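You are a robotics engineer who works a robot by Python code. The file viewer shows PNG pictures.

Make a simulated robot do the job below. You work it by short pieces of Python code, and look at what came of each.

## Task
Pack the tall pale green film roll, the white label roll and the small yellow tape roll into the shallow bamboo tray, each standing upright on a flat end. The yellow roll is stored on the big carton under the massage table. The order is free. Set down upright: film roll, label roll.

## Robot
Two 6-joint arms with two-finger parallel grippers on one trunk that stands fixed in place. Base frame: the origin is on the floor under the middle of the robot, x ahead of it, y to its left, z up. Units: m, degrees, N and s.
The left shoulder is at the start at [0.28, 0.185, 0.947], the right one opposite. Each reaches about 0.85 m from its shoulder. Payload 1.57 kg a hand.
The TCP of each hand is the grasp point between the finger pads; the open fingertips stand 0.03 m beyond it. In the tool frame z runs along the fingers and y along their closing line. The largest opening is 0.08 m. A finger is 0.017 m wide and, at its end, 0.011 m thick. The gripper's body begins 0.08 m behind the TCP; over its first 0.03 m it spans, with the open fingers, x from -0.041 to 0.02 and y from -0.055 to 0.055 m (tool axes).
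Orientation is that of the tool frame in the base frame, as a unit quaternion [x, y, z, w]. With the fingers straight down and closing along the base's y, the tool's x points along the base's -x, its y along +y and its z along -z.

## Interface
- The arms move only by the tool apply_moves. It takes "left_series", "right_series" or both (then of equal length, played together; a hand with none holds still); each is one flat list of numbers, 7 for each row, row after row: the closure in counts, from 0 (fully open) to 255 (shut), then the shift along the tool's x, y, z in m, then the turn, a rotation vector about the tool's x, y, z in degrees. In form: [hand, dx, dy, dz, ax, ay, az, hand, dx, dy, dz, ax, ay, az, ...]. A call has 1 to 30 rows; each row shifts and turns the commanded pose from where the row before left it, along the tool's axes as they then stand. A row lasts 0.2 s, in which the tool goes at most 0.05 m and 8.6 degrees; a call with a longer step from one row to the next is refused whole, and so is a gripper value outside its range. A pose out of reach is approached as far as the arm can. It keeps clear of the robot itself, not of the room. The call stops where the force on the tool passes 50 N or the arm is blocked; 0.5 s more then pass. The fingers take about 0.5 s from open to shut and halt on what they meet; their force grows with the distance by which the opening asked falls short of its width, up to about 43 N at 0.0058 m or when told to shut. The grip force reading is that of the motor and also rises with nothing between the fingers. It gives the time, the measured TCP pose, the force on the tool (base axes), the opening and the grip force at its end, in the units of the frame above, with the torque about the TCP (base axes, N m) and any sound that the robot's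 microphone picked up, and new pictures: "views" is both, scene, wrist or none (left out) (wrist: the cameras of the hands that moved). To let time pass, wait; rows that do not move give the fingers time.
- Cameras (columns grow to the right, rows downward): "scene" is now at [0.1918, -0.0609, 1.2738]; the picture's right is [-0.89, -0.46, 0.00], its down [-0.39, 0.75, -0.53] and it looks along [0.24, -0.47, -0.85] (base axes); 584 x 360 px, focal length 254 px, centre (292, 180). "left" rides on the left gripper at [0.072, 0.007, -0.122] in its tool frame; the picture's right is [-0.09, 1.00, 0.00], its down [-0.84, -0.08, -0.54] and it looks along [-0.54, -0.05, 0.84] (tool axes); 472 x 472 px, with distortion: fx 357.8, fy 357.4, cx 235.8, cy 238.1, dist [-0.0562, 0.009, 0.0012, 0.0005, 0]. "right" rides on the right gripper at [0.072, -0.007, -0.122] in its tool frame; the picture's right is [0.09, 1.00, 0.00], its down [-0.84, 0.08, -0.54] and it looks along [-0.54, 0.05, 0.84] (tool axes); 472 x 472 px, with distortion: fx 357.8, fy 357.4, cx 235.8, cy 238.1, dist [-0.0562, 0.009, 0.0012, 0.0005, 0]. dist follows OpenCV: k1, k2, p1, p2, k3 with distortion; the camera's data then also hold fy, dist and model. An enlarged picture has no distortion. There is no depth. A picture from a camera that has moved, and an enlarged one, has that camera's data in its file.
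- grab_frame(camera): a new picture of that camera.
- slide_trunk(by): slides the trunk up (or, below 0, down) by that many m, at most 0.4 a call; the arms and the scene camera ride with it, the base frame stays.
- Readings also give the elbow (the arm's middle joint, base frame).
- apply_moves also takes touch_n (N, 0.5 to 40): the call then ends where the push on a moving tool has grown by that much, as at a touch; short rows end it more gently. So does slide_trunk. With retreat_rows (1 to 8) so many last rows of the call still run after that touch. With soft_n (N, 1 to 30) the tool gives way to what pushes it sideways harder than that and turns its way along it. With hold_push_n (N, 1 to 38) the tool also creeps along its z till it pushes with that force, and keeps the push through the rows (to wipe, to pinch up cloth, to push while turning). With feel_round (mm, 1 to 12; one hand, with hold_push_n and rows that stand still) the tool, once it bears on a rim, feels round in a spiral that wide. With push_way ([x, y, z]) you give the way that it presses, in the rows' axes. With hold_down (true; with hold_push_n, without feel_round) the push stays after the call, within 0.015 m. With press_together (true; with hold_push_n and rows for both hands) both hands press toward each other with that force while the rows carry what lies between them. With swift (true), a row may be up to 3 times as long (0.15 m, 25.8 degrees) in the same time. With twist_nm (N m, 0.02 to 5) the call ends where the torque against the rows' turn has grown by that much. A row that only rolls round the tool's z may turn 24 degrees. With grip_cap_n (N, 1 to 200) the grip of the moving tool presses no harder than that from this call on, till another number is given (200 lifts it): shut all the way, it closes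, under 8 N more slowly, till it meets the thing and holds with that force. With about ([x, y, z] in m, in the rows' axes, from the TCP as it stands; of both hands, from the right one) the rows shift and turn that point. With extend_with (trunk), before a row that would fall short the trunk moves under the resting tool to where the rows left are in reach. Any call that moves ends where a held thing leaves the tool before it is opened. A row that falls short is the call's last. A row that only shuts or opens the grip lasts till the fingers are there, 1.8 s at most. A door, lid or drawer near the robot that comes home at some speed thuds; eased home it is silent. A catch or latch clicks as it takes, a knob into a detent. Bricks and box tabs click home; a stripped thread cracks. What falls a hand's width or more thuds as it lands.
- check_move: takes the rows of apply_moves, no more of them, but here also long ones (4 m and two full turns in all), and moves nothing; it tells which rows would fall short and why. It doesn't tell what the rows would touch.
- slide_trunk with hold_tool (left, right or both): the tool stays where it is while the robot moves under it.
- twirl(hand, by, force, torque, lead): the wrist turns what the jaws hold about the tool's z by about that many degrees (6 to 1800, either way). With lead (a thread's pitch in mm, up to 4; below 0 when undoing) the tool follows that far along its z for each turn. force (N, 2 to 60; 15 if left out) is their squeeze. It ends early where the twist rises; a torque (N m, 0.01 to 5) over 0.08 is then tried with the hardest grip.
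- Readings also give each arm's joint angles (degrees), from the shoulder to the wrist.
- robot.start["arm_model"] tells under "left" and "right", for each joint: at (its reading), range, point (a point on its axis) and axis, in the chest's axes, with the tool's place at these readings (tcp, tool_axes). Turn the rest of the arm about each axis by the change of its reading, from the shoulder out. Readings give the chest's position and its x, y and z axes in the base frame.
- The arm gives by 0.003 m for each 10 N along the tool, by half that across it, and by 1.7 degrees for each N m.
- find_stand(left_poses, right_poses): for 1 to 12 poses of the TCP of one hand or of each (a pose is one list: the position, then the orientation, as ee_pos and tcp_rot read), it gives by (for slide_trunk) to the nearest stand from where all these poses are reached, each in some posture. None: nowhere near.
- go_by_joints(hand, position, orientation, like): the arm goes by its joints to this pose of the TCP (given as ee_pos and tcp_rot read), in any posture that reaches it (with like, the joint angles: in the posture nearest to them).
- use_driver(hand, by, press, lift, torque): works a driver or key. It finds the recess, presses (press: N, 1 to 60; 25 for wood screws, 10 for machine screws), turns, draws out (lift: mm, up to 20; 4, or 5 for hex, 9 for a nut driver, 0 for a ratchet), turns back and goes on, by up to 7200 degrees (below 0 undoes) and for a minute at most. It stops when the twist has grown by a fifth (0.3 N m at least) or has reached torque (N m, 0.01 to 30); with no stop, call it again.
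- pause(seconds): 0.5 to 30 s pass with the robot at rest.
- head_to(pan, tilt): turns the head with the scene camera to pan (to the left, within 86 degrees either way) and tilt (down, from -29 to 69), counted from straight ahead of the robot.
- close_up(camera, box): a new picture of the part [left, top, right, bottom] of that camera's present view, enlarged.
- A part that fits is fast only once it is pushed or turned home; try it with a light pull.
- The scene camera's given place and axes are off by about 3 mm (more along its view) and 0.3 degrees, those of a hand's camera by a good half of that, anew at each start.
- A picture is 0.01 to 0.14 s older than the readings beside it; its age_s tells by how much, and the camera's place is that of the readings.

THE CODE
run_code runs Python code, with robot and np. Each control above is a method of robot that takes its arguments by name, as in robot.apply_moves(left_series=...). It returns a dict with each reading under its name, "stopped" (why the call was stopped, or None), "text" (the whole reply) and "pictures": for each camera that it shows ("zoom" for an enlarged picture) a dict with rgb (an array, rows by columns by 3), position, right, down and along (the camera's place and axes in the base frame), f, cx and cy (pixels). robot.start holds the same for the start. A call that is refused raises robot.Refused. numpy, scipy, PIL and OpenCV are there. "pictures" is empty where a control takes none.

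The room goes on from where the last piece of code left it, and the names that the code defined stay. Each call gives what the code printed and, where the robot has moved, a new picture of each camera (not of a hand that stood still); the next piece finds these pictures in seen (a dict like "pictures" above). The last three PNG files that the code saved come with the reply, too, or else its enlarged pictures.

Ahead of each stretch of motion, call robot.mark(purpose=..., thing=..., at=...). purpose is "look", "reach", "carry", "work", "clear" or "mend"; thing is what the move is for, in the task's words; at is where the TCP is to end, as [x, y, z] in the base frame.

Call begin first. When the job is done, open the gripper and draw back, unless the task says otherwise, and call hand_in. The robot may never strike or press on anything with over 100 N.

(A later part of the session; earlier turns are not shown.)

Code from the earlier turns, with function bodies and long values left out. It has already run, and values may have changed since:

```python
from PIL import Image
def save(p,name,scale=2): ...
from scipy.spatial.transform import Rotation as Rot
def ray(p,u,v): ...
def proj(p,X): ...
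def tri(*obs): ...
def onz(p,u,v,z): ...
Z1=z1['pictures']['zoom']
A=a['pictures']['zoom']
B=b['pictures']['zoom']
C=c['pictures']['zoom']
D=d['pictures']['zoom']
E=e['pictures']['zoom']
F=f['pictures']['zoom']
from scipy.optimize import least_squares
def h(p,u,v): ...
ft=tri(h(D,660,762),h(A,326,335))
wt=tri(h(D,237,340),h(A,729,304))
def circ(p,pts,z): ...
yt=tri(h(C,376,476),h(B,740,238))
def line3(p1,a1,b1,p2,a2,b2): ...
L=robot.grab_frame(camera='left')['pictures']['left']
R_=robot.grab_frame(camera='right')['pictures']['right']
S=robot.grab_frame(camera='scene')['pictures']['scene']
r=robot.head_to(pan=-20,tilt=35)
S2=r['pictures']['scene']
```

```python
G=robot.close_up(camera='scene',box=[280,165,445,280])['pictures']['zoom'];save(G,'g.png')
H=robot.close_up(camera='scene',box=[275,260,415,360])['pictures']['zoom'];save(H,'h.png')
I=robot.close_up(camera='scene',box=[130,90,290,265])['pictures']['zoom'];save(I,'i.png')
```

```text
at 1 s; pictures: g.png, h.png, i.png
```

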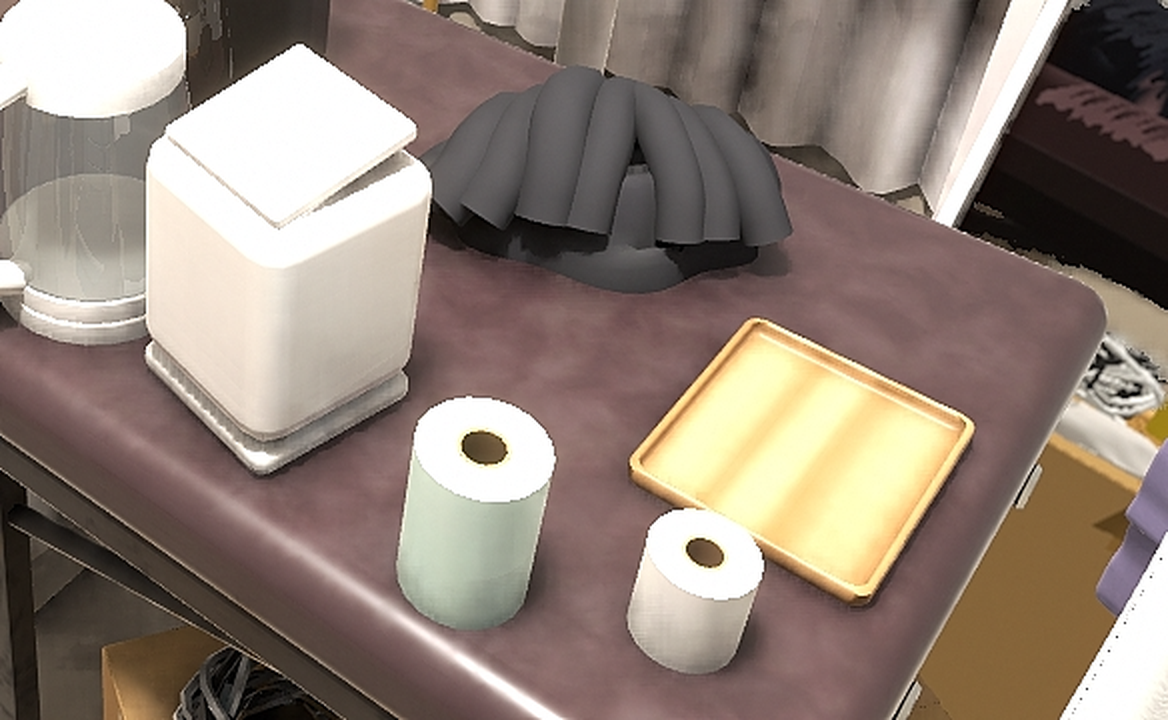

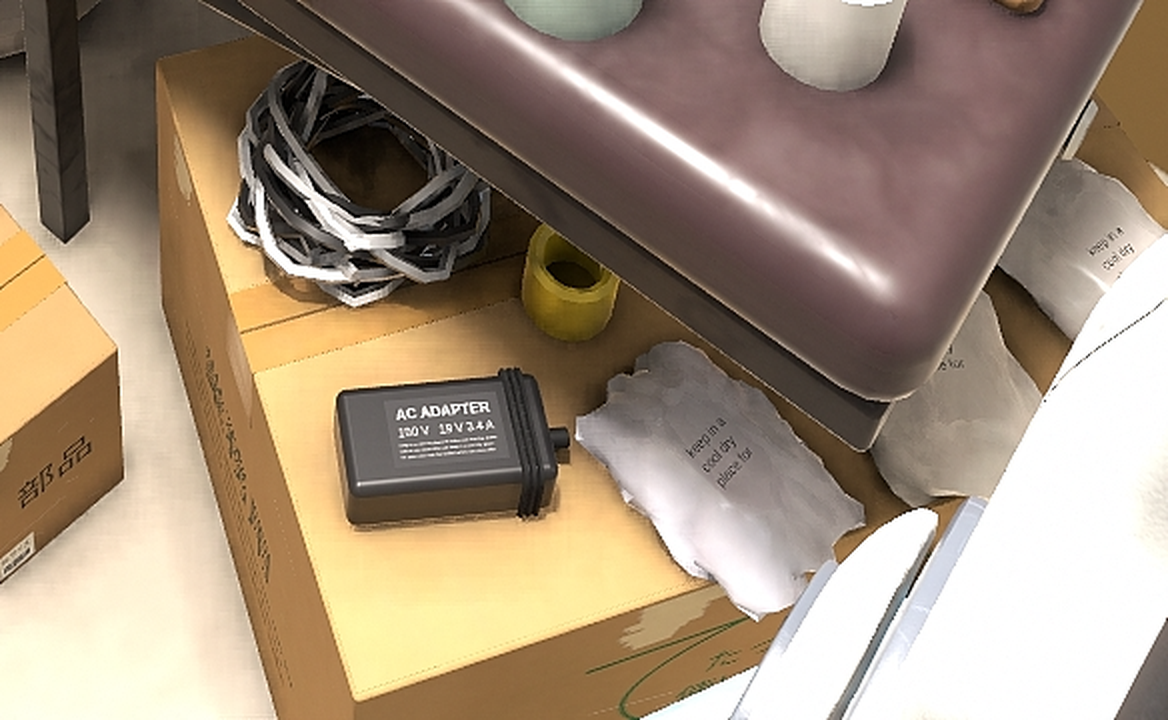

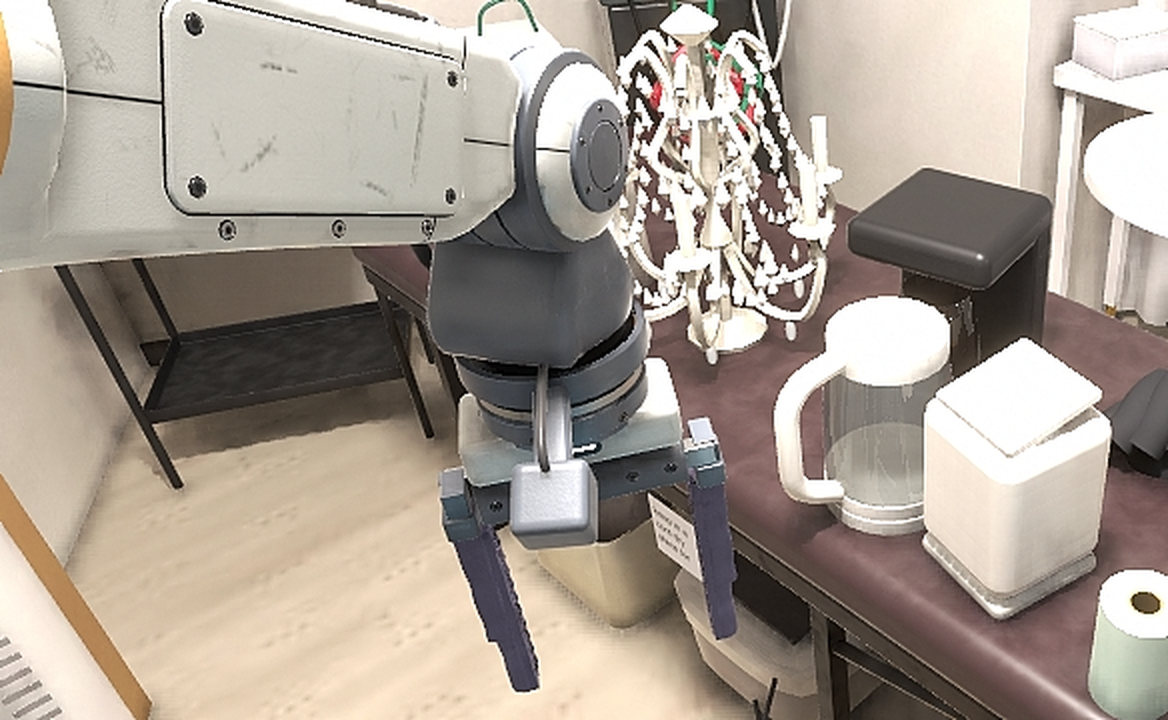

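```python
print(I['f'],proj(I,[[0.5282,-0.0063,1.0633],[0.5995,-0.0117,0.9408],[0.599,-0.012,1.166],[0.599,-0.012,1.096],[0.599,-0.012,1.021]])*2)
for P in ([0.52,-0.0063,1.075],[0.599,-0.012,1.166],[0.599,-0.012,1.08],[0.599,-0.012,1.03]):
    dep=(np.array(P)-I['position'])@I['along'];print(P,'mm per px(2x)',dep/I['f']/2*1000)
print('film',tri(h(D,660,762),h(A,326,335),h(G,484,447)))
print('white',tri(h(D,237,340),h(G,705,552)))
print('tray',[onz(G,u/2,v/2,0.612) for u,v in [(626,465),(755,314),(978,422),(866,598)]])
print('tray c',tri(h(E,190,795),h(G,756,320)),tri(h(E,765,605),h(G,633,463)),tri(h(E,485,158),h(G,863,590)))
print('yellow',tri(h(C,376,476),h(B,740,238),h(H,572,262)))
print('carton corner',tri(h(F,873,284),(Z1,299,50),h(H,355,700)))
print('carton tape',tri(h(F,750,682),(Z1,331,246),h(B,513,532),h(H,254,374)))
print('adapter',[onz(H,u/2,v/2,0.32) for u,v in [(336,392),(352,492),(555,465),(535,373)]])
print('adapter base',[onz(H,u/2,v/2,0.287) for u,v in [(348,523),(550,508)]])
print('bag tip',tri(h(H,578,420),(Z1,140,163)),'text',tri(h(H,692,452),(Z1,78,142)))
print('bag',[onz(H,u/2,v/2,0.315) for u,v in [(578,420),(610,378),(665,342),(770,395),(863,520),(760,618),(690,570)]])
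print('coil',[onz(H,u/2,v/2,0.31) for u,v in [(228,220),(290,275),(355,305),(440,280),(487,235),(490,190),(300,65)]])
print('apron corner',tri(h(H,866,450),h(F,372,250)))
print('pad corner',tri(h(H,893,401),h(F,370,290)))
print('white box base',[onz(G,u/2,v/2,0.6) for u,v in [(147,365),(262,478),(409,395)]])
for z in (0.74,0.76,0.78): print('box top',z,[onz(G,u/2,v/2,z) for u,v in [(147,165),(275,268),(432,180),(300,45)]])
print('wig',[onz(G,u/2,v/2,0.6) for u,v in [(640,293),(755,260),(470,250)]],[onz(G,u/2,v/2,0.63) for u,v in [(790,235),(660,243),(610,233)]])
```

```text
522.0 [[567.17863917 519.07749046]
 [618.94386242 612.7125228 ]
 [508.53267007 151.76319064]
 [550.9790215  327.93521395]
 [587.73315016 480.48187567]]
[0.52, -0.0063, 1.075] mm per px(2x) 0.32502974137931046
[0.599, -0.012, 1.166] mm per px(2x) 0.33498722222222227
[0.599, -0.012, 1.08] mm per px(2x) 0.3821471839080459
[0.599, -0.012, 1.03] mm per px(2x) 0.4095657662835248
film (array([ 0.7063, -0.3826,  0.6984]), [0.0022, 0.0009, 0.0018])
white (array([ 0.6376, -0.4745,  0.6583]), [0.0017, 0.0017])
tray [array([ 0.735 , -0.5025,  0.612 ]), array([ 0.8147, -0.6521,  0.612 ]), array([ 0.6928, -0.7165,  0.612 ]), array([ 0.614 , -0.5683,  0.612 ])]
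tray c (array([ 0.8096, -0.6494,  0.6104]), [0.0013, 0.0013]) (array([ 0.7326, -0.5059,  0.6119]), [0.002, 0.002]) (array([ 0.6148, -0.5676,  0.6141]), [0.0024, 0.0024])
yellow (array([ 0.7033, -0.4168,  0.3433]), [0.0004, 0.0016, 0.0019])
carton corner (array([ 0.5672, -0.2284,  0.2833]), [0.0014, 0.0027, 0.003])
carton tape (array([ 0.7319, -0.2391,  0.2877]), [0.0012, 0.0019, 0.001, 0.0018])
adapter [array([ 0.6943, -0.2698,  0.32  ]), array([ 0.6446, -0.2573,  0.32  ]), array([ 0.6209, -0.3618,  0.32  ]), array([ 0.667, -0.375,  0.32 ])]
adapter base [array([ 0.6446, -0.2567,  0.287 ]), array([ 0.6151, -0.3597,  0.287 ])]
bag tip (array([ 0.6371, -0.3833,  0.3158]), [0.0028, 0.0028]) text (array([ 0.6186, -0.4504,  0.2754]), [0.0001, 0.0001])
bag [array([ 0.6391, -0.3862,  0.315 ]), array([ 0.6529, -0.4137,  0.315 ]), array([ 0.66  , -0.4523,  0.315 ]), array([ 0.6155, -0.4899,  0.315 ]), array([ 0.5455, -0.4979,  0.315 ]), array([ 0.5248, -0.4225,  0.315 ]), array([ 0.5552, -0.4021,  0.315 ])]
coil [array([ 0.8126, -0.2525,  0.31  ]), array([ 0.7688, -0.2739,  0.31  ]), array([ 0.74  , -0.3016,  0.31  ]), array([ 0.737 , -0.3531,  0.31  ]), array([ 0.7524, -0.3909,  0.31  ]), array([ 0.7774, -0.4058,  0.31  ]), array([ 0.896 , -0.3325,  0.31  ])]
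apron corner (array([ 0.5126, -0.4312,  0.4957]), [0.0009, 0.0009])
pad corner (array([ 0.5112, -0.4336,  0.537 ]), [0.0012, 0.0012])
white box base [array([ 0.9152, -0.2766,  0.6   ]), array([ 0.8067, -0.3076,  0.6   ]), array([ 0.8365, -0.4182,  0.6   ])]
box top 0.74 [array([ 0.9362, -0.284 ,  0.74  ]), array([ 0.8273, -0.3176,  0.74  ]), array([ 0.8668, -0.434 ,  0.74  ]), array([ 1.0228, -0.4217,  0.74  ])]
box top 0.76 [array([ 0.9117, -0.2751,  0.76  ]), array([ 0.8067, -0.3074,  0.76  ]), array([ 0.8447, -0.4197,  0.76  ]), array([ 0.9953, -0.4079,  0.76  ])]
box top 0.78 [array([ 0.8872, -0.2661,  0.78  ]), array([ 0.786 , -0.2973,  0.78  ]), array([ 0.8227, -0.4054,  0.78  ]), array([ 0.9677, -0.394 ,  0.78  ])]
wig [array([ 0.8672, -0.6045,  0.6   ]), array([ 0.8689, -0.6968,  0.6   ]), array([ 0.9435, -0.521 ,  0.6   ])] [array([ 0.8553, -0.7061,  0.63  ]), array([ 0.8776, -0.6207,  0.63  ]), array([ 0.8975, -0.5957,  0.63  ])]
at 1 s; pictures: none, as the robot has not moved
```

```python
AM=robot.start['arm_model']['right']
state=dict(r)
def chest(): return np.array(state['chest position'])
def fk(q,full=False):
    T=np.eye(4);pts=[]
    for i in range(7):
        ax=np.array(AM['axis'][i]);p=np.array(AM['point'][i])
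        pts.append((T@np.r_[p,1])[:3]+chest())
        if np.linalg.norm(ax)<0.5: continue
        Rm=Rot.from_rotvec(ax/np.linalg.norm(ax)*np.radians(q[i]-AM['at'][i])).as_matrix()
        M=np.eye(4);M[:3,:3]=Rm;M[:3,3]=p-Rm@p;T=T@M
    pos=(T@np.r_[AM['tcp'],1])[:3]+chest()
    Rt=Rot.from_matrix(T[:3,:3]@np.array(AM['tool_axes']).T)
    return (pos,Rt,pts) if full else (pos,Rt)
idx=[0,1,3,4,5,6]
def ik(pos,Rt,q0):
    def f(x):
        q=np.zeros(7);q[idx]=x;p,R=fk(q)
        return np.r_[(p-pos)*100,(R*Rt.inv()).as_rotvec()*30,(x-np.array(q0)[idx])*1e-4]
    s=least_squares(f,np.array(q0,float)[idx]);q=np.zeros(7);q[idx]=s.x
    return q,float(np.linalg.norm(s.fun[:6]))
def ori(psi,th):
    # heading psi, fingers th below the horizontal, camera underneath / toward the robot
    ps,t=np.radians([psi,th])
    z=np.array([np.cos(t)*np.cos(ps),np.cos(t)*np.sin(ps),-np.sin(t)]);y=np.array([-np.sin(ps),np.cos(ps),0]);x=np.cross(y,z)
    return Rot.from_matrix(np.stack([x,y,z],1))
eT=np.array([0.882,0.471,0]);mT=np.array([-0.471,0.882,0]);E0=np.array([0.525,-0.412,0])
def dtable(P):
    d=np.array(P)-E0;a=d@eT;m=d@mT
    v=np.array([max(-0.025-a,0),max(m,0),max(0.495-P[2],P[2]-0.6,0)]);return np.linalg.norm(v)
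def clear(q):
    p,R,pts=fk(q,True)
    seg=lambda a,b:min(dtable(a+(b-a)*t) for t in np.linspace(0,1,25))
    return np.round([seg(pts[1],pts[3]),seg(pts[4],pts[5]),seg(pts[5],p),dtable(p+R.apply([0.08,0,-0.13]))],3)
Y=np.array([0.706,-0.421,0.322])
for psi in (-62,-55,-48):
  for th in (38,42):
    q,er=ik(Y,ori(psi,th),[20,120,0,50,0,-40,0]);print(psi,th,q.round(1),round(er,4),clear(q),fk(q,True)[2][3].round(3))
print(robot.find_stand(right_poses=[[*Y,*ori(-55,42).as_quat()]])['text'])
q,er=ik(np.array([0.707,-0.657,0.64]),ori(-48,42),[48,80,0,70,0,-20,0]);print(q.round(1),er)
print('left carton',onz(L,818/2,58/2,0),onz(L,788/2,275/2,0))
```

```text
-62 38 [ 13.  123.    0.   44.8  57.8 -44.7 -13.1] 0.0 [0.202 0.088 0.079 0.167] [ 0.529 -0.243  0.738]
-62 42 [ 14.2 120.1   0.   48.4  57.1 -41.  -13. ] 0.0 [0.204 0.076 0.066 0.156] [ 0.538 -0.251  0.751]
-55 38 [ 15.6 121.7   0.   50.2  44.1 -45.9  -7.2] 0.0 [0.198 0.086 0.078 0.166] [ 0.531 -0.255  0.744]
-55 42 [ 16.6 119.    0.   53.2  43.5 -42.1  -7.3] 0.0 [0.2   0.075 0.066 0.156] [ 0.538 -0.263  0.756]
-48 38 [ 18.6 120.9   0.   54.   31.5 -47.6  -3.4] 0.0 [0.192 0.081 0.076 0.165] [ 0.529 -0.27   0.748]
-48 42 [ 19.5 118.3   0.   56.5  31.  -43.5  -3.5] 0.0 [0.196 0.07  0.063 0.155] [ 0.536 -0.276  0.76 ]
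by: -0.2
[ 47.7  67.2   0.   88.4   0.5 -23.6  -0.3] 8.307755995188613e-07
left carton [0.6025 0.4435 0.    ] [0.8953 0.441  0.    ]
at 1 s; pictures: scene
```

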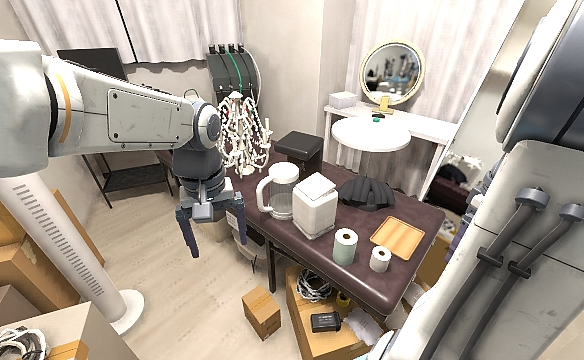

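```python
from scipy.interpolate import PchipInterpolator,CubicSpline
def cur(): return np.array(state['right_ee_pos']),Rot.from_quat(state['right_tcp_rot'])
def qcur(): return np.array(state['right_joint angles'],float)
cmd=cur()
def rows_from(poses,grip,start=None):
    p,R=start or cmd;out=[]
    g=grip if hasattr(grip,'__len__') else [grip]*len(poses)
    for (p2,R2),gi in zip(poses,g):
        out+= [float(gi),*R.inv().apply(p2-p),*np.degrees((R.inv()*R2).as_rotvec())];p,R=p2,R2
    return [float(x) for x in out]
def resample(dense,step=0.04,ang=7.0,extra=None,ease=True):
    c=[0]
    for i in range(1,len(dense)):
        w=max(np.linalg.norm(dense[i][0]-dense[i-1][0])/step,np.degrees((dense[i][1]*dense[i-1][1].inv()).magnitude())/ang,1e-9)
        if extra is not None: w=max(w,extra[i-1])
        c.append(c[-1]+w)
    c=np.array(c);tot=c[-1]
    if ease and tot>2.2:
        n=int(np.ceil(tot-2.2));w=np.array([0.4,0.8]+[1]*n+[0.7,0.3])
    else: w=np.ones(int(np.ceil(tot)))
    s=np.cumsum(w)/w.sum()*tot
    out=[]
    for x in s:
        t=np.interp(x,c,np.arange(len(c)));i=min(int(t),len(c)-2);f=t-i
        out.append((dense[i][0]*(1-f)+dense[i+1][0]*f,dense[i][1]*Rot.from_rotvec(f*(dense[i][1].inv()*dense[i+1][1]).as_rotvec())))
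    return out
def handpts(p,R,w=0.08):
    P=[[x,y,z] for x in(-0.0085,0.0085) for y in(-w/2-0.012,w/2+0.012) for z in(0.03,-0.02)]+[[x,y,z] for x in(-0.041,0.02) for y in(-0.055,0.055) for z in(-0.08,-0.11)]+[[0.084,y,-0.114] for y in(-0.022,0.008)]+[[0.097,y,-0.135] for y in(-0.022,0.008)]
    return p+R.apply(P)
def show(poses,q0=None):
    q=qcur() if q0 is None else q0
    for p,R in poses:
        q,er=ik(p,R,q);hp=handpts(p,R)
        print(p.round(3),q[idx].round(0),round(er,3),clear(q)[1:3],'hand',round(min(dtable(x) for x in hp),3),'elb',fk(q,True)[2][3].round(2))
    return q
Rg=ori(-54,40);Gp=np.array([0.706,-0.421,0.319]);Tg=Gp-Rg.apply([0,0,0.015])
q0=qcur()
q1=np.array([14,40,0,125,0,-8,35]);print(fk(q1)[0])
pre=Tg-Rg.apply([0,0,0.1])
q2,_=ik(pre,Rg,[10,100,0,80,50,-50,0]);q3,_=ik(Tg,Rg,q2);print(q2.round(),q3.round())
qs=PchipInterpolator([0,1,2,2.4],[q0,q1,q2,q3])(np.linspace(0,2.4,100))
poses=resample([fk(q) for q in qs],0.045,8,ease=False);print(len(poses))
show(poses)
print(robot.check_move(right_series=rows_from(poses,0))['text'])
```

```text
[ 0.70249739 -0.29078217  0.69631891]
[  5. 105.   0.  89.  42. -60.  12.] [ 15. 118.   0.  58.  41. -47.  -4.]
20
[ 0.462 -0.463  0.908] [ 57.   5. 120.   0.  52. -50.] 0.0 [0.535 0.313] hand 0.278 elb [ 0.31 -0.24  1.27]
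[ 0.497 -0.455  0.89 ] [ 51.   7. 121.   0.  46. -37.] 0.0 [0.514 0.29 ] hand 0.257 elb [ 0.33 -0.24  1.27]
[ 0.534 -0.442  0.871] [ 45.  10. 123.   0.  40. -24.] 0.0 [0.494 0.271] hand 0.237 elb [ 0.34 -0.25  1.26]
[ 0.568 -0.426  0.851] [ 40.  13. 123.   0.  33. -12.] 0.0 [0.473 0.251] hand 0.219 elb [ 0.36 -0.25  1.26]
[ 0.601 -0.406  0.831] [ 34.  16. 124.   0.  27.  -0.] 0.0 [0.451 0.231] hand 0.2 elb [ 0.38 -0.26  1.25]
[ 0.631 -0.383  0.81 ] [ 29.  20. 124.   0.  20.  10.] 0.0 [0.428 0.21 ] hand 0.176 elb [ 0.41 -0.26  1.24]
[ 0.657 -0.358  0.786] [ 25.  24. 125.   0.  14.  20.] 0.0 [0.403 0.186] hand 0.15 elb [ 0.43 -0.25  1.23]
[ 0.679 -0.332  0.759] [ 20.  29. 125.   0.   7.  28.] 0.0 [0.375 0.159] hand 0.12 elb [ 0.46 -0.25  1.22]
[ 0.695 -0.308  0.728] [ 16.  35. 125.  -0.  -1.  33.] 0.0 [0.344 0.128] hand 0.087 elb [ 0.49 -0.25  1.2 ]
[ 0.703 -0.288  0.69 ] [ 14.  41. 125.   0.  -9.  35.] 0.0 [0.308 0.093] hand 0.049 elb [ 0.52 -0.24  1.17]
[ 0.711 -0.278  0.649] [ 12.  49. 124.   3. -18.  34.] 0.0 [0.269 0.057] hand 0.012 elb [ 0.54 -0.24  1.14]
[ 0.717 -0.278  0.606] [ 10.  57. 121.   8. -27.  32.] 0.0 [0.229 0.028] hand 0.0 elb [ 0.57 -0.24  1.09]
[ 0.718 -0.287  0.564] [  9.  66. 117.  15. -35.  30.] 0.0 [0.193 0.02 ] hand 0.0 elb [ 0.59 -0.23  1.05]
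[ 0.711 -0.301  0.523] [  8.  75. 113.  22. -42.  27.] 0.0 [0.165 0.01 ] hand 0.0 elb [ 0.6  -0.23  1.  ]
[ 0.698 -0.318  0.486] [  7.  83. 107.  29. -49.  23.] 0.0 [0.15  0.008] hand 0.0 elb [ 0.61 -0.22  0.95]
[ 0.679 -0.334  0.451] [  6.  91. 101.  36. -55.  19.] 0.0 [0.15  0.028] hand 0.014 elb [ 0.61 -0.22  0.9 ]
[ 0.66  -0.347  0.414] [  5. 100.  94.  41. -59.  15.] 0.0 [0.154 0.056] hand 0.02 elb [ 0.6  -0.21  0.85]
[ 0.657 -0.355  0.373] [  6. 108.  83.  42. -59.   9.] 0.0 [0.15  0.086] hand 0.041 elb [ 0.58 -0.22  0.81]
[ 0.674 -0.38   0.344] [ 10. 114.  70.  42. -54.   2.] 0.0 [0.124 0.089] hand 0.049 elb [ 0.56 -0.24  0.78]
[ 0.699 -0.412  0.329] [ 15. 118.  58.  41. -47.  -4.] 0.0 [0.09  0.074] hand 0.064 elb [ 0.54 -0.26  0.76]
every row is in reach
at 1 s; pictures: scene
```

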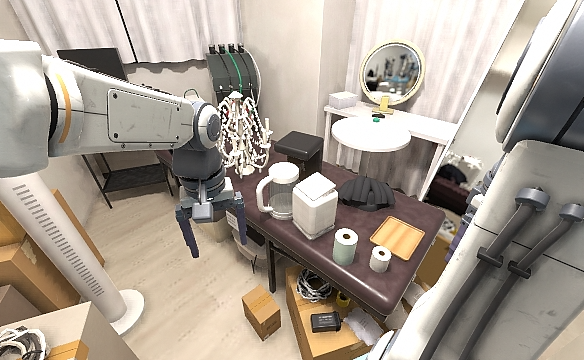

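```python
Q=lambda *a:np.array([a[0],a[1],0,a[2],a[3],a[4],a[5]],float)
pre=Tg+np.array([-0.588*0.10,0.809*0.10,0.065])
q2,_=ik(pre,Rg,[10,100,0,80,50,-50,0]);print(q2.round())
qs=PchipInterpolator([0,1,1.6,2.2],[q0,Q(16,50,133,0,2,-22),Q(5,82,117,12,-34,-3),q2])(np.linspace(0,2.2,200))
poses=resample([fk(q) for q in qs],0.045,7.5);print(len(poses))
show(poses)
rows=rows_from(poses,0)
print(robot.check_move(right_series=rows)['text'])
```

```text
[  1. 105.   0.  92.  44. -61.  15.]
22
[ 0.437 -0.46   0.912] [ 60.   4. 120.  -0.  56. -61.] 0.0 [0.542 0.321] hand 0.289 elb [ 0.31 -0.24  1.27]
[ 0.455 -0.445  0.884] [ 56.   7. 123.  -0.  53. -58.] 0.0 [0.512 0.289] hand 0.261 elb [ 0.32 -0.25  1.27]
[ 0.476 -0.424  0.851] [ 51.  11. 125.  -0.  48. -54.] 0.0 [0.475 0.252] hand 0.221 elb [ 0.34 -0.26  1.26]
[ 0.494 -0.4    0.817] [ 45.  16. 128.  -0.  42. -50.] 0.0 [0.441 0.219] hand 0.183 elb [ 0.37 -0.27  1.25]
[ 0.51  -0.375  0.783] [ 39.  21. 129.  -0.  36. -45.] 0.0 [0.407 0.187] hand 0.149 elb [ 0.39 -0.28  1.24]
[ 0.524 -0.35   0.749] [ 34.  26. 131.  -0.  30. -40.] 0.0 [0.374 0.159] hand 0.115 elb [ 0.43 -0.28  1.23]
[ 0.535 -0.324  0.714] [ 28.  32. 132.   0.  23. -36.] 0.0 [0.341 0.135] hand 0.083 elb [ 0.46 -0.28  1.21]
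[ 0.542 -0.299  0.677] [ 23.  38. 133.   0.  16. -31.] 0.0 [0.309 0.12 ] hand 0.061 elb [ 0.49 -0.28  1.18]
[ 0.545 -0.275  0.639] [ 19.  45. 133.   0.   8. -25.] 0.0 [0.28  0.118] hand 0.062 elb [ 0.52 -0.27  1.15]
[ 0.544 -0.254  0.599] [ 15.  53. 133.   0.  -1. -20.] 0.0 [0.253 0.13 ] hand 0.08 elb [ 0.55 -0.26  1.12]
[ 0.553 -0.241  0.558] [ 11.  61. 130.   2. -10. -15.] 0.0 [0.228 0.137] hand 0.079 elb [ 0.58 -0.24  1.08]
[ 0.571 -0.235  0.517] [  8.  69. 126.   5. -19. -11.] 0.0 [0.206 0.134] hand 0.072 elb [ 0.6  -0.23  1.03]
[ 0.587 -0.235  0.483] [  6.  76. 121.   8. -27.  -7.] 0.0 [0.191 0.127] hand 0.071 elb [ 0.6  -0.22  0.99]
[ 0.6   -0.239  0.455] [  5.  82. 117.  12. -34.  -3.] 0.0 [0.183 0.123] hand 0.068 elb [ 0.61 -0.21  0.96]
[ 0.61  -0.247  0.434] [  4.  87. 113.  16. -39.   0.] 0.0 [0.181 0.119] hand 0.066 elb [ 0.61 -0.21  0.93]
[ 0.618 -0.258  0.419] [  3.  91. 110.  20. -44.   3.] 0.0 [0.181 0.115] hand 0.062 elb [ 0.61 -0.2   0.91]
[ 0.626 -0.27   0.408] [  3.  94. 106.  25. -48.   6.] 0.0 [0.181 0.11 ] hand 0.058 elb [ 0.6  -0.2   0.89]
[ 0.632 -0.285  0.401] [  2.  97. 102.  29. -52.   8.] 0.0 [0.181 0.105] hand 0.054 elb [ 0.6  -0.2   0.87]
[ 0.636 -0.3    0.396] [  2. 100.  99.  34. -55.  11.] 0.0 [0.18  0.099] hand 0.051 elb [ 0.6  -0.19  0.85]
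[ 0.639 -0.315  0.394] [  1. 103.  95.  39. -58.  13.] 0.0 [0.179 0.094] hand 0.049 elb [ 0.59 -0.19  0.84]
[ 0.64  -0.326  0.393] [  1. 104.  93.  43. -60.  14.] 0.0 [0.178 0.09 ] hand 0.048 elb [ 0.59 -0.19  0.83]
[ 0.64  -0.331  0.394] [  1. 105.  92.  44. -61.  15.] 0.0 [0.177 0.089] hand 0.048 elb [ 0.59 -0.19  0.83]
every row is in reach
at 1 s; pictures: scene
```

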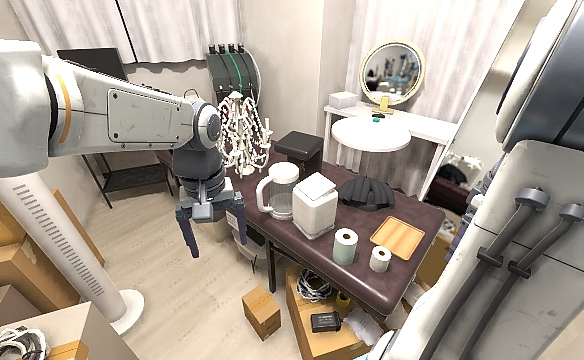

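```python
def go(poses,grip,**kw):
    global cmd,state
    rows=rows_from(poses,grip)
    r=robot.apply_moves(right_series=rows,**kw)
    state=dict(r)
    cmd=poses[-1] if r['stopped'] is None else cur()
    print(r['text'])
    p,R=cur();print('err',(p-poses[-1][0]).round(4),np.degrees((R*poses[-1][1].inv()).as_rotvec()).round(2))
    return r
robot.mark(purpose='reach',thing='small yellow tape roll',at=[float(x) for x in Tg])
r=go(poses,[0]*14+[34]*(len(poses)-14))
```

```text
t: 6.3
left_ee_pos: [0.5996, -0.0117, 0.9406]
left_tcp_rot: [0.0, 1.0, 0.001, 0.0]
left_force: [0.4, 0.6, -0.2]
left_torque: [0.0, -0.01, 0.0]
left_grip_width: 0.0799
left_grip_force: 0.2
left_joint angles: [-31.6, 11.1, 0.0, 105.0, 0.0, 63.9, 31.6]
left_elbow: [0.3638, 0.1335, 1.2647]
right_ee_pos: [0.6397, -0.332, 0.3956]
right_tcp_rot: [0.411, 0.808, -0.192, 0.375]
right_force: [0.4, -0.4, 0.3]
right_torque: [0.01, 0.0, 0.0]
right_grip_width: 0.069
right_grip_force: 0.0
right_joint angles: [1.7, 104.7, 0.0, 92.0, 43.8, -61.1, 15.0]
right_elbow: [0.5911, -0.1937, 0.8332]
right joints allow a turn about the tool's z of: [150.0, -180.0]
trunk travel left (down, up): [-0.542, 0.448]
chest position: [0.2796, -0.0002, 0.9468]
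chest axes: [[1.0, 0.0, -0.0001], [0.0, 1.0, 0.0], [0.0001, 0.0, 1.0]]
head pan, tilt: [-19.9, 34.9]
err [-0.0007 -0.0012  0.002 ] [0.05 0.18 0.02]
at 6 s; pictures: scene, right
```

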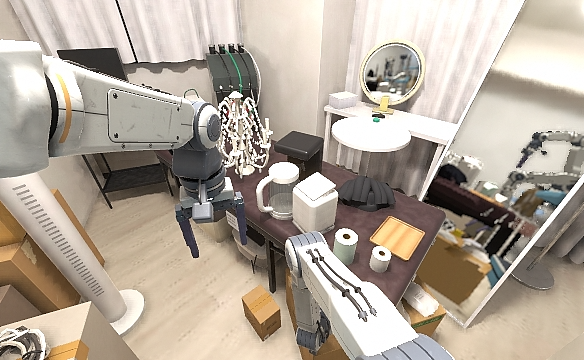

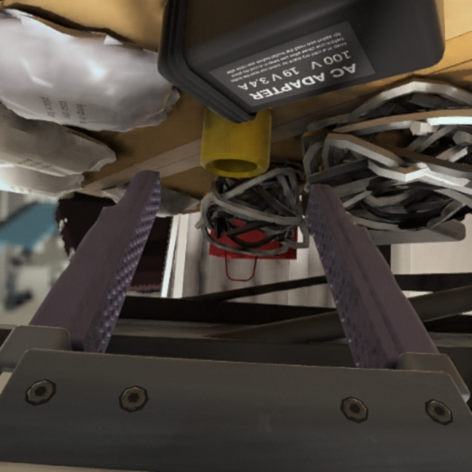

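```python
J=robot.close_up(camera='right',box=[170,70,310,210])['pictures']['zoom'];save(J,'j.png')
K=robot.grab_frame(camera='right')['pictures']['right'];save(K,'k.png')
L2=robot.grab_frame(camera='left')['pictures']['left'];save(L2,'L.png')
print(J['position'])
```

```text
[ 0.5537 -0.2234  0.4164]
at 6 s; pictures: j.png, k.png, L.png
```

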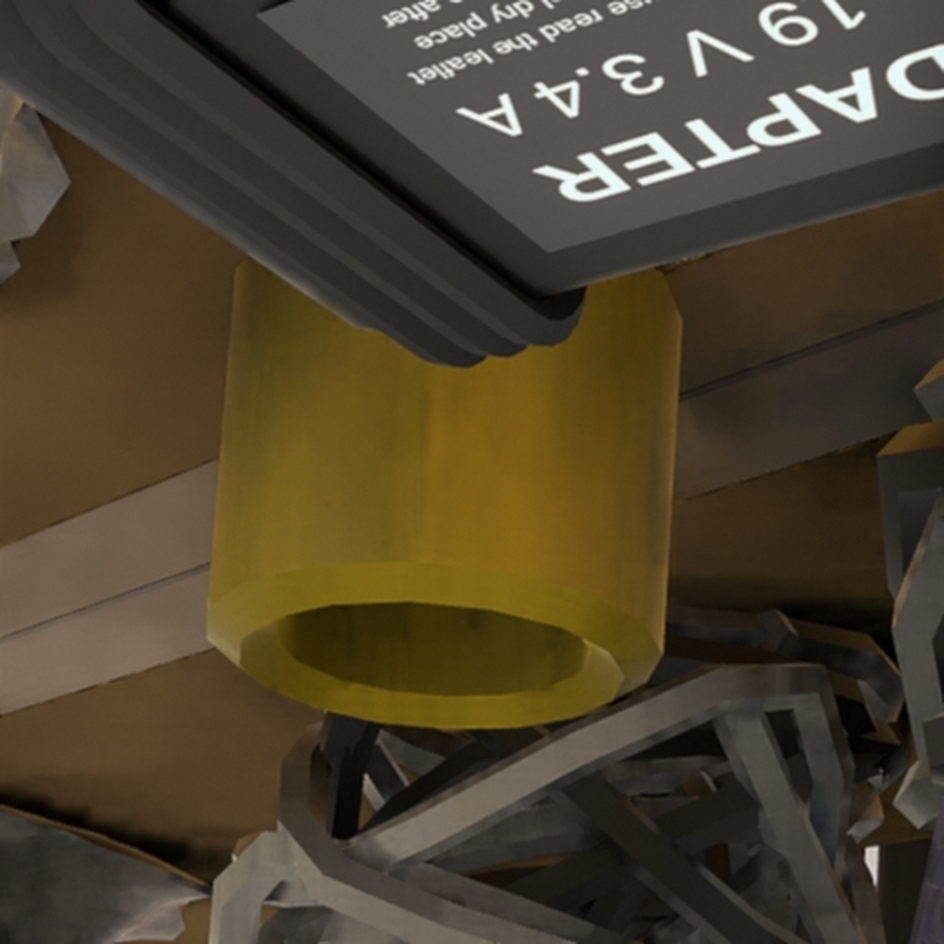

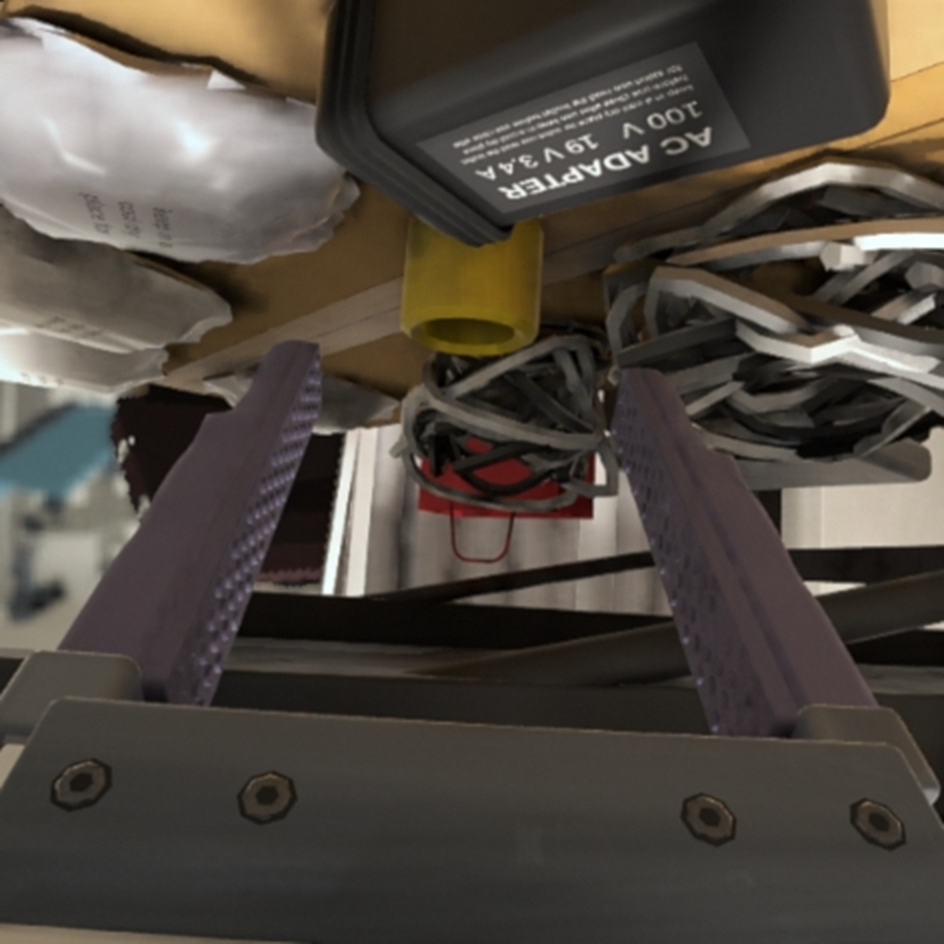

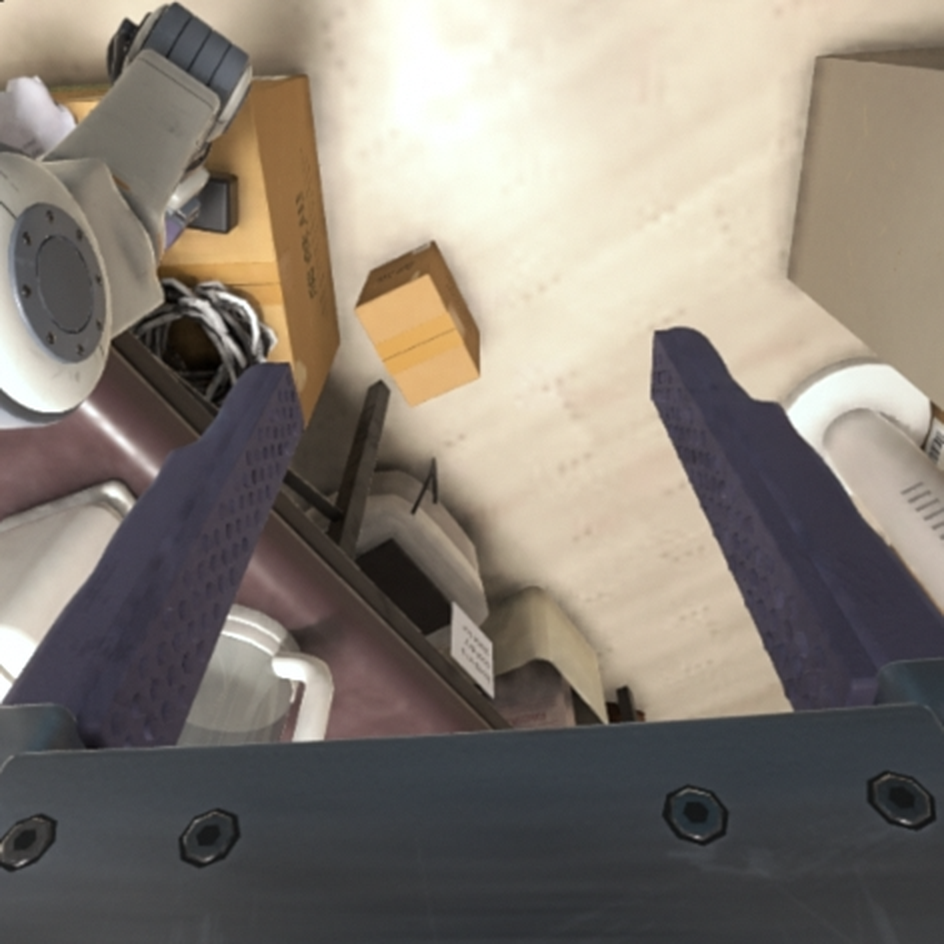

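```python
yt=tri(h(J,434,648),h(C,376,476),h(B,740,238),h(H,572,262));print(yt)
for o in (h(C,376,476),h(B,740,238),h(H,572,262)): print(tri(h(J,434,648),o))
print('label corner',tri(h(J,548,252),h(C,638,195)),tri(h(J,548,252),h(F,528,530)))
def onplane(p,u,v,P,n):
    o,d=ray(p,u,v);return o+d*((P-o)@n)/(d@n)
n=yt[0]-J['position'];n[2]=0;n/=np.linalg.norm(n)
pts=[onplane(J,u/2,v/2,yt[0],n) for u,v in [(207,610),(665,645),(236,268),(682,315),(248,256),(665,270)]]
print(np.round(pts,4),np.linalg.norm(pts[0]-pts[1]),(pts[0]+pts[1])/2)
print('coil edge',[onplane(K,u/2,v/2,yt[0],n).round(3) for u,v in [(607,270),(608,340),(650,340)]])
print('adapter cord top',onplane(J,460/2,366/2,np.array([0.672,-0.37,0]),n))
print('apron',[onplane(K,u/2,v/2,E0-0.004*mT,mT).round(3) for u,v in [(230,672),(690,692)]])
```

```text
(array([ 0.7079, -0.4217,  0.3319]), [0.0011, 0.0027, 0.0001, 0.0028])
(array([ 0.7071, -0.4232,  0.3309]), [0.0015, 0.0015])
(array([ 0.7085, -0.4224,  0.3305]), [0.0002, 0.0002])
(array([ 0.7096, -0.4217,  0.3307]), [0.0015, 0.0015])
label corner (array([ 0.6575, -0.3492,  0.3307]), [0.0014, 0.0014]) (array([ 0.657 , -0.3483,  0.3301]), [0.0013, 0.0013])
[[ 0.6879 -0.4372  0.3285]
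 [ 0.7278 -0.4062  0.3284]
 [ 0.6878 -0.4373  0.2887]
 [ 0.7275 -0.4064  0.2899]
 [ 0.6888 -0.4366  0.2871]
 [ 0.7258 -0.4078  0.2847]] 0.0505820880811901 [ 0.70788484 -0.42171179  0.32844545]
coil edge [array([ 0.747, -0.391,  0.303]), array([ 0.748, -0.39 ,  0.33 ]), array([ 0.76 , -0.381,  0.329])]
adapter cord top [ 0.66955407 -0.37190198  0.3276376 ]
apron [array([ 0.612, -0.37 ,  0.441]), array([ 0.703, -0.321,  0.441])]
at 6 s; pictures: none, as the robot has not moved
```

```python
tc=lambda P:np.round([(P-E0)@eT,(P-E0)@mT,P[2]],3)
print('yellow',tc(yt[0]))
print('leg foot',[tc(onz(B,u/2,v/2,0)) for u,v in [(237,566),(279,566),(287,530)]],[tc(onz(H,u/2,v/2,0)) for u,v in [(38,222),(65,243),(90,220)]])
for m in (-0.03,-0.05,-0.07,-0.09):
    P=E0+m*mT
    print(m,'B',[tc(onplane(B,u/2,v/2,P,mT)) for u,v in [(0,285),(450,221)]],'G',[tc(onplane(G,u/2,v/2,P,mT)) for u,v in [(10,525),(230,645)]],'K',[tc(onplane(K,u/2,v/2,P,mT)) for u,v in [(940,578),(680,620),(420,675)]])
for m in (-0.3,-0.5,-0.55):
    P=E0+m*mT
    print(m,'K',[tc(onplane(K,u/2,v/2,P,mT)) for u,v in [(940,578),(680,620),(420,675)]],[tc(onplane(K,u/2,v/2,P,mT)) for u,v in [(640,553),(380,597)]])
M=robot.close_up(camera='right',box=[100,180,472,400])['pictures']['zoom']
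im=(255*(M['rgb']/255.)**0.5).astype(np.uint8);Image.fromarray(im).resize((944,944),Image.LANCZOS).save('m.png')
```

```text
yellow [ 0.157 -0.095  0.332]
leg foot [array([ 0.558, -0.043, -0.   ]), array([ 0.531, -0.042, -0.   ]), array([ 0.531, -0.068,  0.   ])] [array([ 0.56, -0.04,  0.  ]), array([ 0.532, -0.042,  0.   ]), array([ 0.531, -0.068,  0.   ])]
-0.03 B [array([ 0.496, -0.03 ,  0.402]), array([ 0.256, -0.03 ,  0.459])] G [array([ 0.509, -0.03 ,  0.4  ]), array([ 0.307, -0.03 ,  0.448])] K [array([ 0.297, -0.03 ,  0.409]), array([ 0.21 , -0.03 ,  0.426]), array([ 0.14 , -0.03 ,  0.444])]
-0.05 B [array([ 0.521, -0.05 ,  0.367]), array([ 0.271, -0.05 ,  0.426])] G [array([ 0.532, -0.05 ,  0.363]), array([ 0.322, -0.05 ,  0.413])] K [array([ 0.316, -0.05 ,  0.409]), array([ 0.221, -0.05 ,  0.427]), array([ 0.143, -0.05 ,  0.447])]
-0.07 B [array([ 0.547, -0.07 ,  0.332]), array([ 0.287, -0.07 ,  0.393])] G [array([ 0.555, -0.07 ,  0.327]), array([ 0.337, -0.07 ,  0.379])] K [array([ 0.336, -0.07 ,  0.408]), array([ 0.231, -0.07 ,  0.428]), array([ 0.145, -0.07 ,  0.45 ])]
-0.09 B [array([ 0.572, -0.09 ,  0.297]), array([ 0.302, -0.09 ,  0.36 ])] G [array([ 0.578, -0.09 ,  0.291]), array([ 0.352, -0.09 ,  0.345])] K [array([ 0.356, -0.09 ,  0.407]), array([ 0.242, -0.09 ,  0.43 ]), array([ 0.148, -0.09 ,  0.453])]
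-0.3 K [array([ 0.566, -0.3  ,  0.399]), array([ 0.352, -0.3  ,  0.441]), array([ 0.178, -0.3  ,  0.485])] [array([ 0.32 , -0.3  ,  0.398]), array([ 0.149, -0.3  ,  0.438])]
-0.5 K [array([ 0.765, -0.5  ,  0.391]), array([ 0.457, -0.5  ,  0.452]), array([ 0.206, -0.5  ,  0.515])] [array([ 0.412, -0.5  ,  0.39 ]), array([ 0.164, -0.5  ,  0.448])]
-0.55 K [array([ 0.815, -0.55 ,  0.39 ]), array([ 0.483, -0.55 ,  0.455]), array([ 0.213, -0.55 ,  0.522])] [array([ 0.434, -0.55 ,  0.388]), array([ 0.168, -0.55 ,  0.45 ])]
at 6 s; pictures: m.png
```

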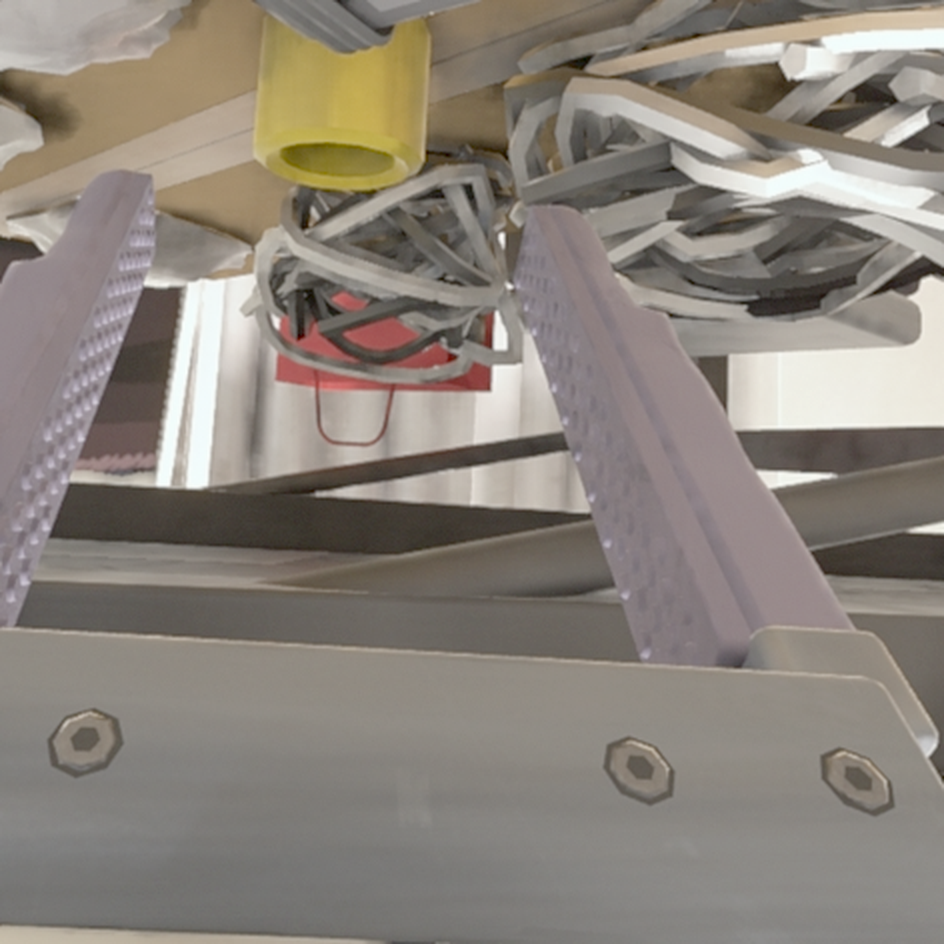

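```python
print('adapter',[onz(H,u/2,v/2,0.33) for u,v in [(336,392),(352,492),(555,465),(535,373)]])
print('adapterF',[onz(F,u/2,v/2,0.33) for u,v in [(714,620),(775,500),(510,405)]])
print('adapterK',[onz(K,u/2,v/2,0.33) for u,v in [(885,125),(480,245),(320,140)]])
print('bag text',tri(h(K,160,228),h(H,705,437),(Z1,78,142)))
print('bag tip',tri(h(K,358,190),h(H,665,342)))
def sdbox(P,c,R,hs):
    d=np.abs((P-c)@R)-hs
    return np.linalg.norm(np.maximum(d,0),axis=1)+np.minimum(d.max(1),0)
RT=np.stack([eT,mT,[0,0,1]],1)
def tb(e0,e1,m0,m1,z0,z1): return (E0+RT@np.array([(e0+e1)/2,(m0+m1)/2,(z0+z1)/2]),RT,np.array([e1-e0,m1-m0,z1-z0])/2)
Rb=RT@Rot.from_euler('y',np.arctan(0.23)).as_matrix()
OB={'pad':tb(-0.025,1.5,-0.6,0,0.495,0.6),'rail':tb(0.0,1.5,-0.07,-0.038,0.446,0.5),
 'brace':(E0+RT@np.array([0.3,-0.055,0.447-0.23*0.157+0.008]),Rb,np.array([0.25,0.009,0.009])),
 'adapter':(np.array([0.654,-0.315,0.308]),Rot.from_euler('z',-13,degrees=True).as_matrix(),np.array([0.028,0.058,0.025])),
 'carton':(np.array([0.74,-0.55,0.14]),Rot.from_euler('z',-4,degrees=True).as_matrix(),np.array([0.2,0.31,0.145])),
 'bag':(np.array([0.60,-0.45,0.30]),Rot.from_euler('z',12,degrees=True).as_matrix(),np.array([0.072,0.052,0.017]))}
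def sdcoil(P):
    d=np.stack([np.linalg.norm(P[:,:2]-[0.815,-0.335],axis=1)-0.084,P[:,2]-0.36],1)
    return np.linalg.norm(np.maximum(d,0),axis=1)+np.minimum(d.max(1),0)
def grid(x,y,z,s=0.006):
    ax=[np.linspace(a,b,max(2,int(np.ceil((b-a)/s))+1)) for a,b in(x,y,z)]
    return np.stack(np.meshgrid(*ax),-1).reshape(-1,3)
def cyl(r,z0,z1): return np.array([[r*np.cos(a),r*np.sin(a),z] for a in np.linspace(0,6.28,30) for z in np.linspace(z0,z1,14)])
def hand(w):
    P=[]
    for s in(1,-1):
        P+=[grid((-.0085,.0085),(w/2,w/2+.011),(0.005,.03))*[1,s,1],grid((-.0095,.0095),(w/2,w/2+.016),(-.08,.005))*[1,s,1]]
    P+=[grid((-.041,.02),(-.055,.055),(-.118,-.08)),cyl(.038,-.16,-.11),cyl(.043,-.26,-.16)]
    cam=grid((-.014,.014),(-.014,.014),(-.03,0))@np.array([[0.09,1,0],[-.84,.08,-.54],[-.54,.05,.84]])+[.072,-.007,-.122]
    return np.vstack(P+[cam])
def clr(p,R,Hp):
    P=p+R.apply(Hp);o={k:round(float(sdbox(P,*v).min())*1000) for k,v in OB.items()};o['coil']=round(float(sdcoil(P).min())*1000);return o
Gp=np.array([0.708,-0.4218,0.316]);Hp=hand(0.064)
for psi in(-58,-52,-46,-40):
    for th in(31,34,37,40):
        Rg=ori(psi,th);print(psi,th,clr(Gp-Rg.apply([0,0,.014]),Rg,Hp))
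```

```text
adapter [array([ 0.6897, -0.2674,  0.33  ]), array([ 0.6405, -0.255 ,  0.33  ]), array([ 0.6171, -0.3584,  0.33  ]), array([ 0.6627, -0.3715,  0.33  ])]
adapterF [array([ 0.6855, -0.2726,  0.33  ]), array([ 0.6355, -0.2605,  0.33  ]), array([ 0.6088, -0.3631,  0.33  ])]
adapterK [array([ 0.6836, -0.2703,  0.33  ]), array([ 0.6664, -0.3664,  0.33  ]), array([ 0.6116, -0.3536,  0.33  ])]
bag text (array([ 0.6068, -0.4345,  0.3225]), [0.0057, 0.007, 0.0115])
bag tip (array([ 0.6827, -0.4736,  0.2644]), [0.0015, 0.0015])
-58 31 {'pad': 61, 'rail': 39, 'brace': 34, 'adapter': -1, 'carton': 15, 'bag': -5, 'coil': 5}
-58 34 {'pad': 52, 'rail': 33, 'brace': 28, 'adapter': -1, 'carton': 15, 'bag': -4, 'coil': 5}
-58 37 {'pad': 43, 'rail': 26, 'brace': 23, 'adapter': -1, 'carton': 15, 'bag': -4, 'coil': 5}
-58 40 {'pad': 33, 'rail': 20, 'brace': 18, 'adapter': 0, 'carton': 14, 'bag': -4, 'coil': 5}
-52 31 {'pad': 60, 'rail': 36, 'brace': 37, 'adapter': 11, 'carton': 15, 'bag': -5, 'coil': 6}
-52 34 {'pad': 51, 'rail': 29, 'brace': 32, 'adapter': 10, 'carton': 15, 'bag': -4, 'coil': 6}
-52 37 {'pad': 42, 'rail': 22, 'brace': 27, 'adapter': 11, 'carton': 15, 'bag': -3, 'coil': 6}
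-52 40 {'pad': 32, 'rail': 16, 'brace': 22, 'adapter': 11, 'carton': 14, 'bag': -3, 'coil': 6}
-46 31 {'pad': 59, 'rail': 32, 'brace': 41, 'adapter': 14, 'carton': 15, 'bag': -5, 'coil': 6}
-46 34 {'pad': 49, 'rail': 25, 'brace': 36, 'adapter': 19, 'carton': 15, 'bag': -4, 'coil': 6}
-46 37 {'pad': 39, 'rail': 19, 'brace': 31, 'adapter': 20, 'carton': 15, 'bag': -3, 'coil': 6}
-46 40 {'pad': 30, 'rail': 14, 'brace': 26, 'adapter': 21, 'carton': 14, 'bag': -2, 'coil': 6}
-40 31 {'pad': 56, 'rail': 28, 'brace': 44, 'adapter': 12, 'carton': 15, 'bag': -5, 'coil': 8}
-40 34 {'pad': 46, 'rail': 22, 'brace': 38, 'adapter': 15, 'carton': 15, 'bag': -4, 'coil': 8}
-40 37 {'pad': 36, 'rail': 18, 'brace': 31, 'adapter': 19, 'carton': 15, 'bag': -3, 'coil': 8}
-40 40 {'pad': 26, 'rail': 14, 'brace': 24, 'adapter': 22, 'carton': 14, 'bag': -2, 'coil': 7}
at 6 s; pictures: none, as the robot has not moved
```

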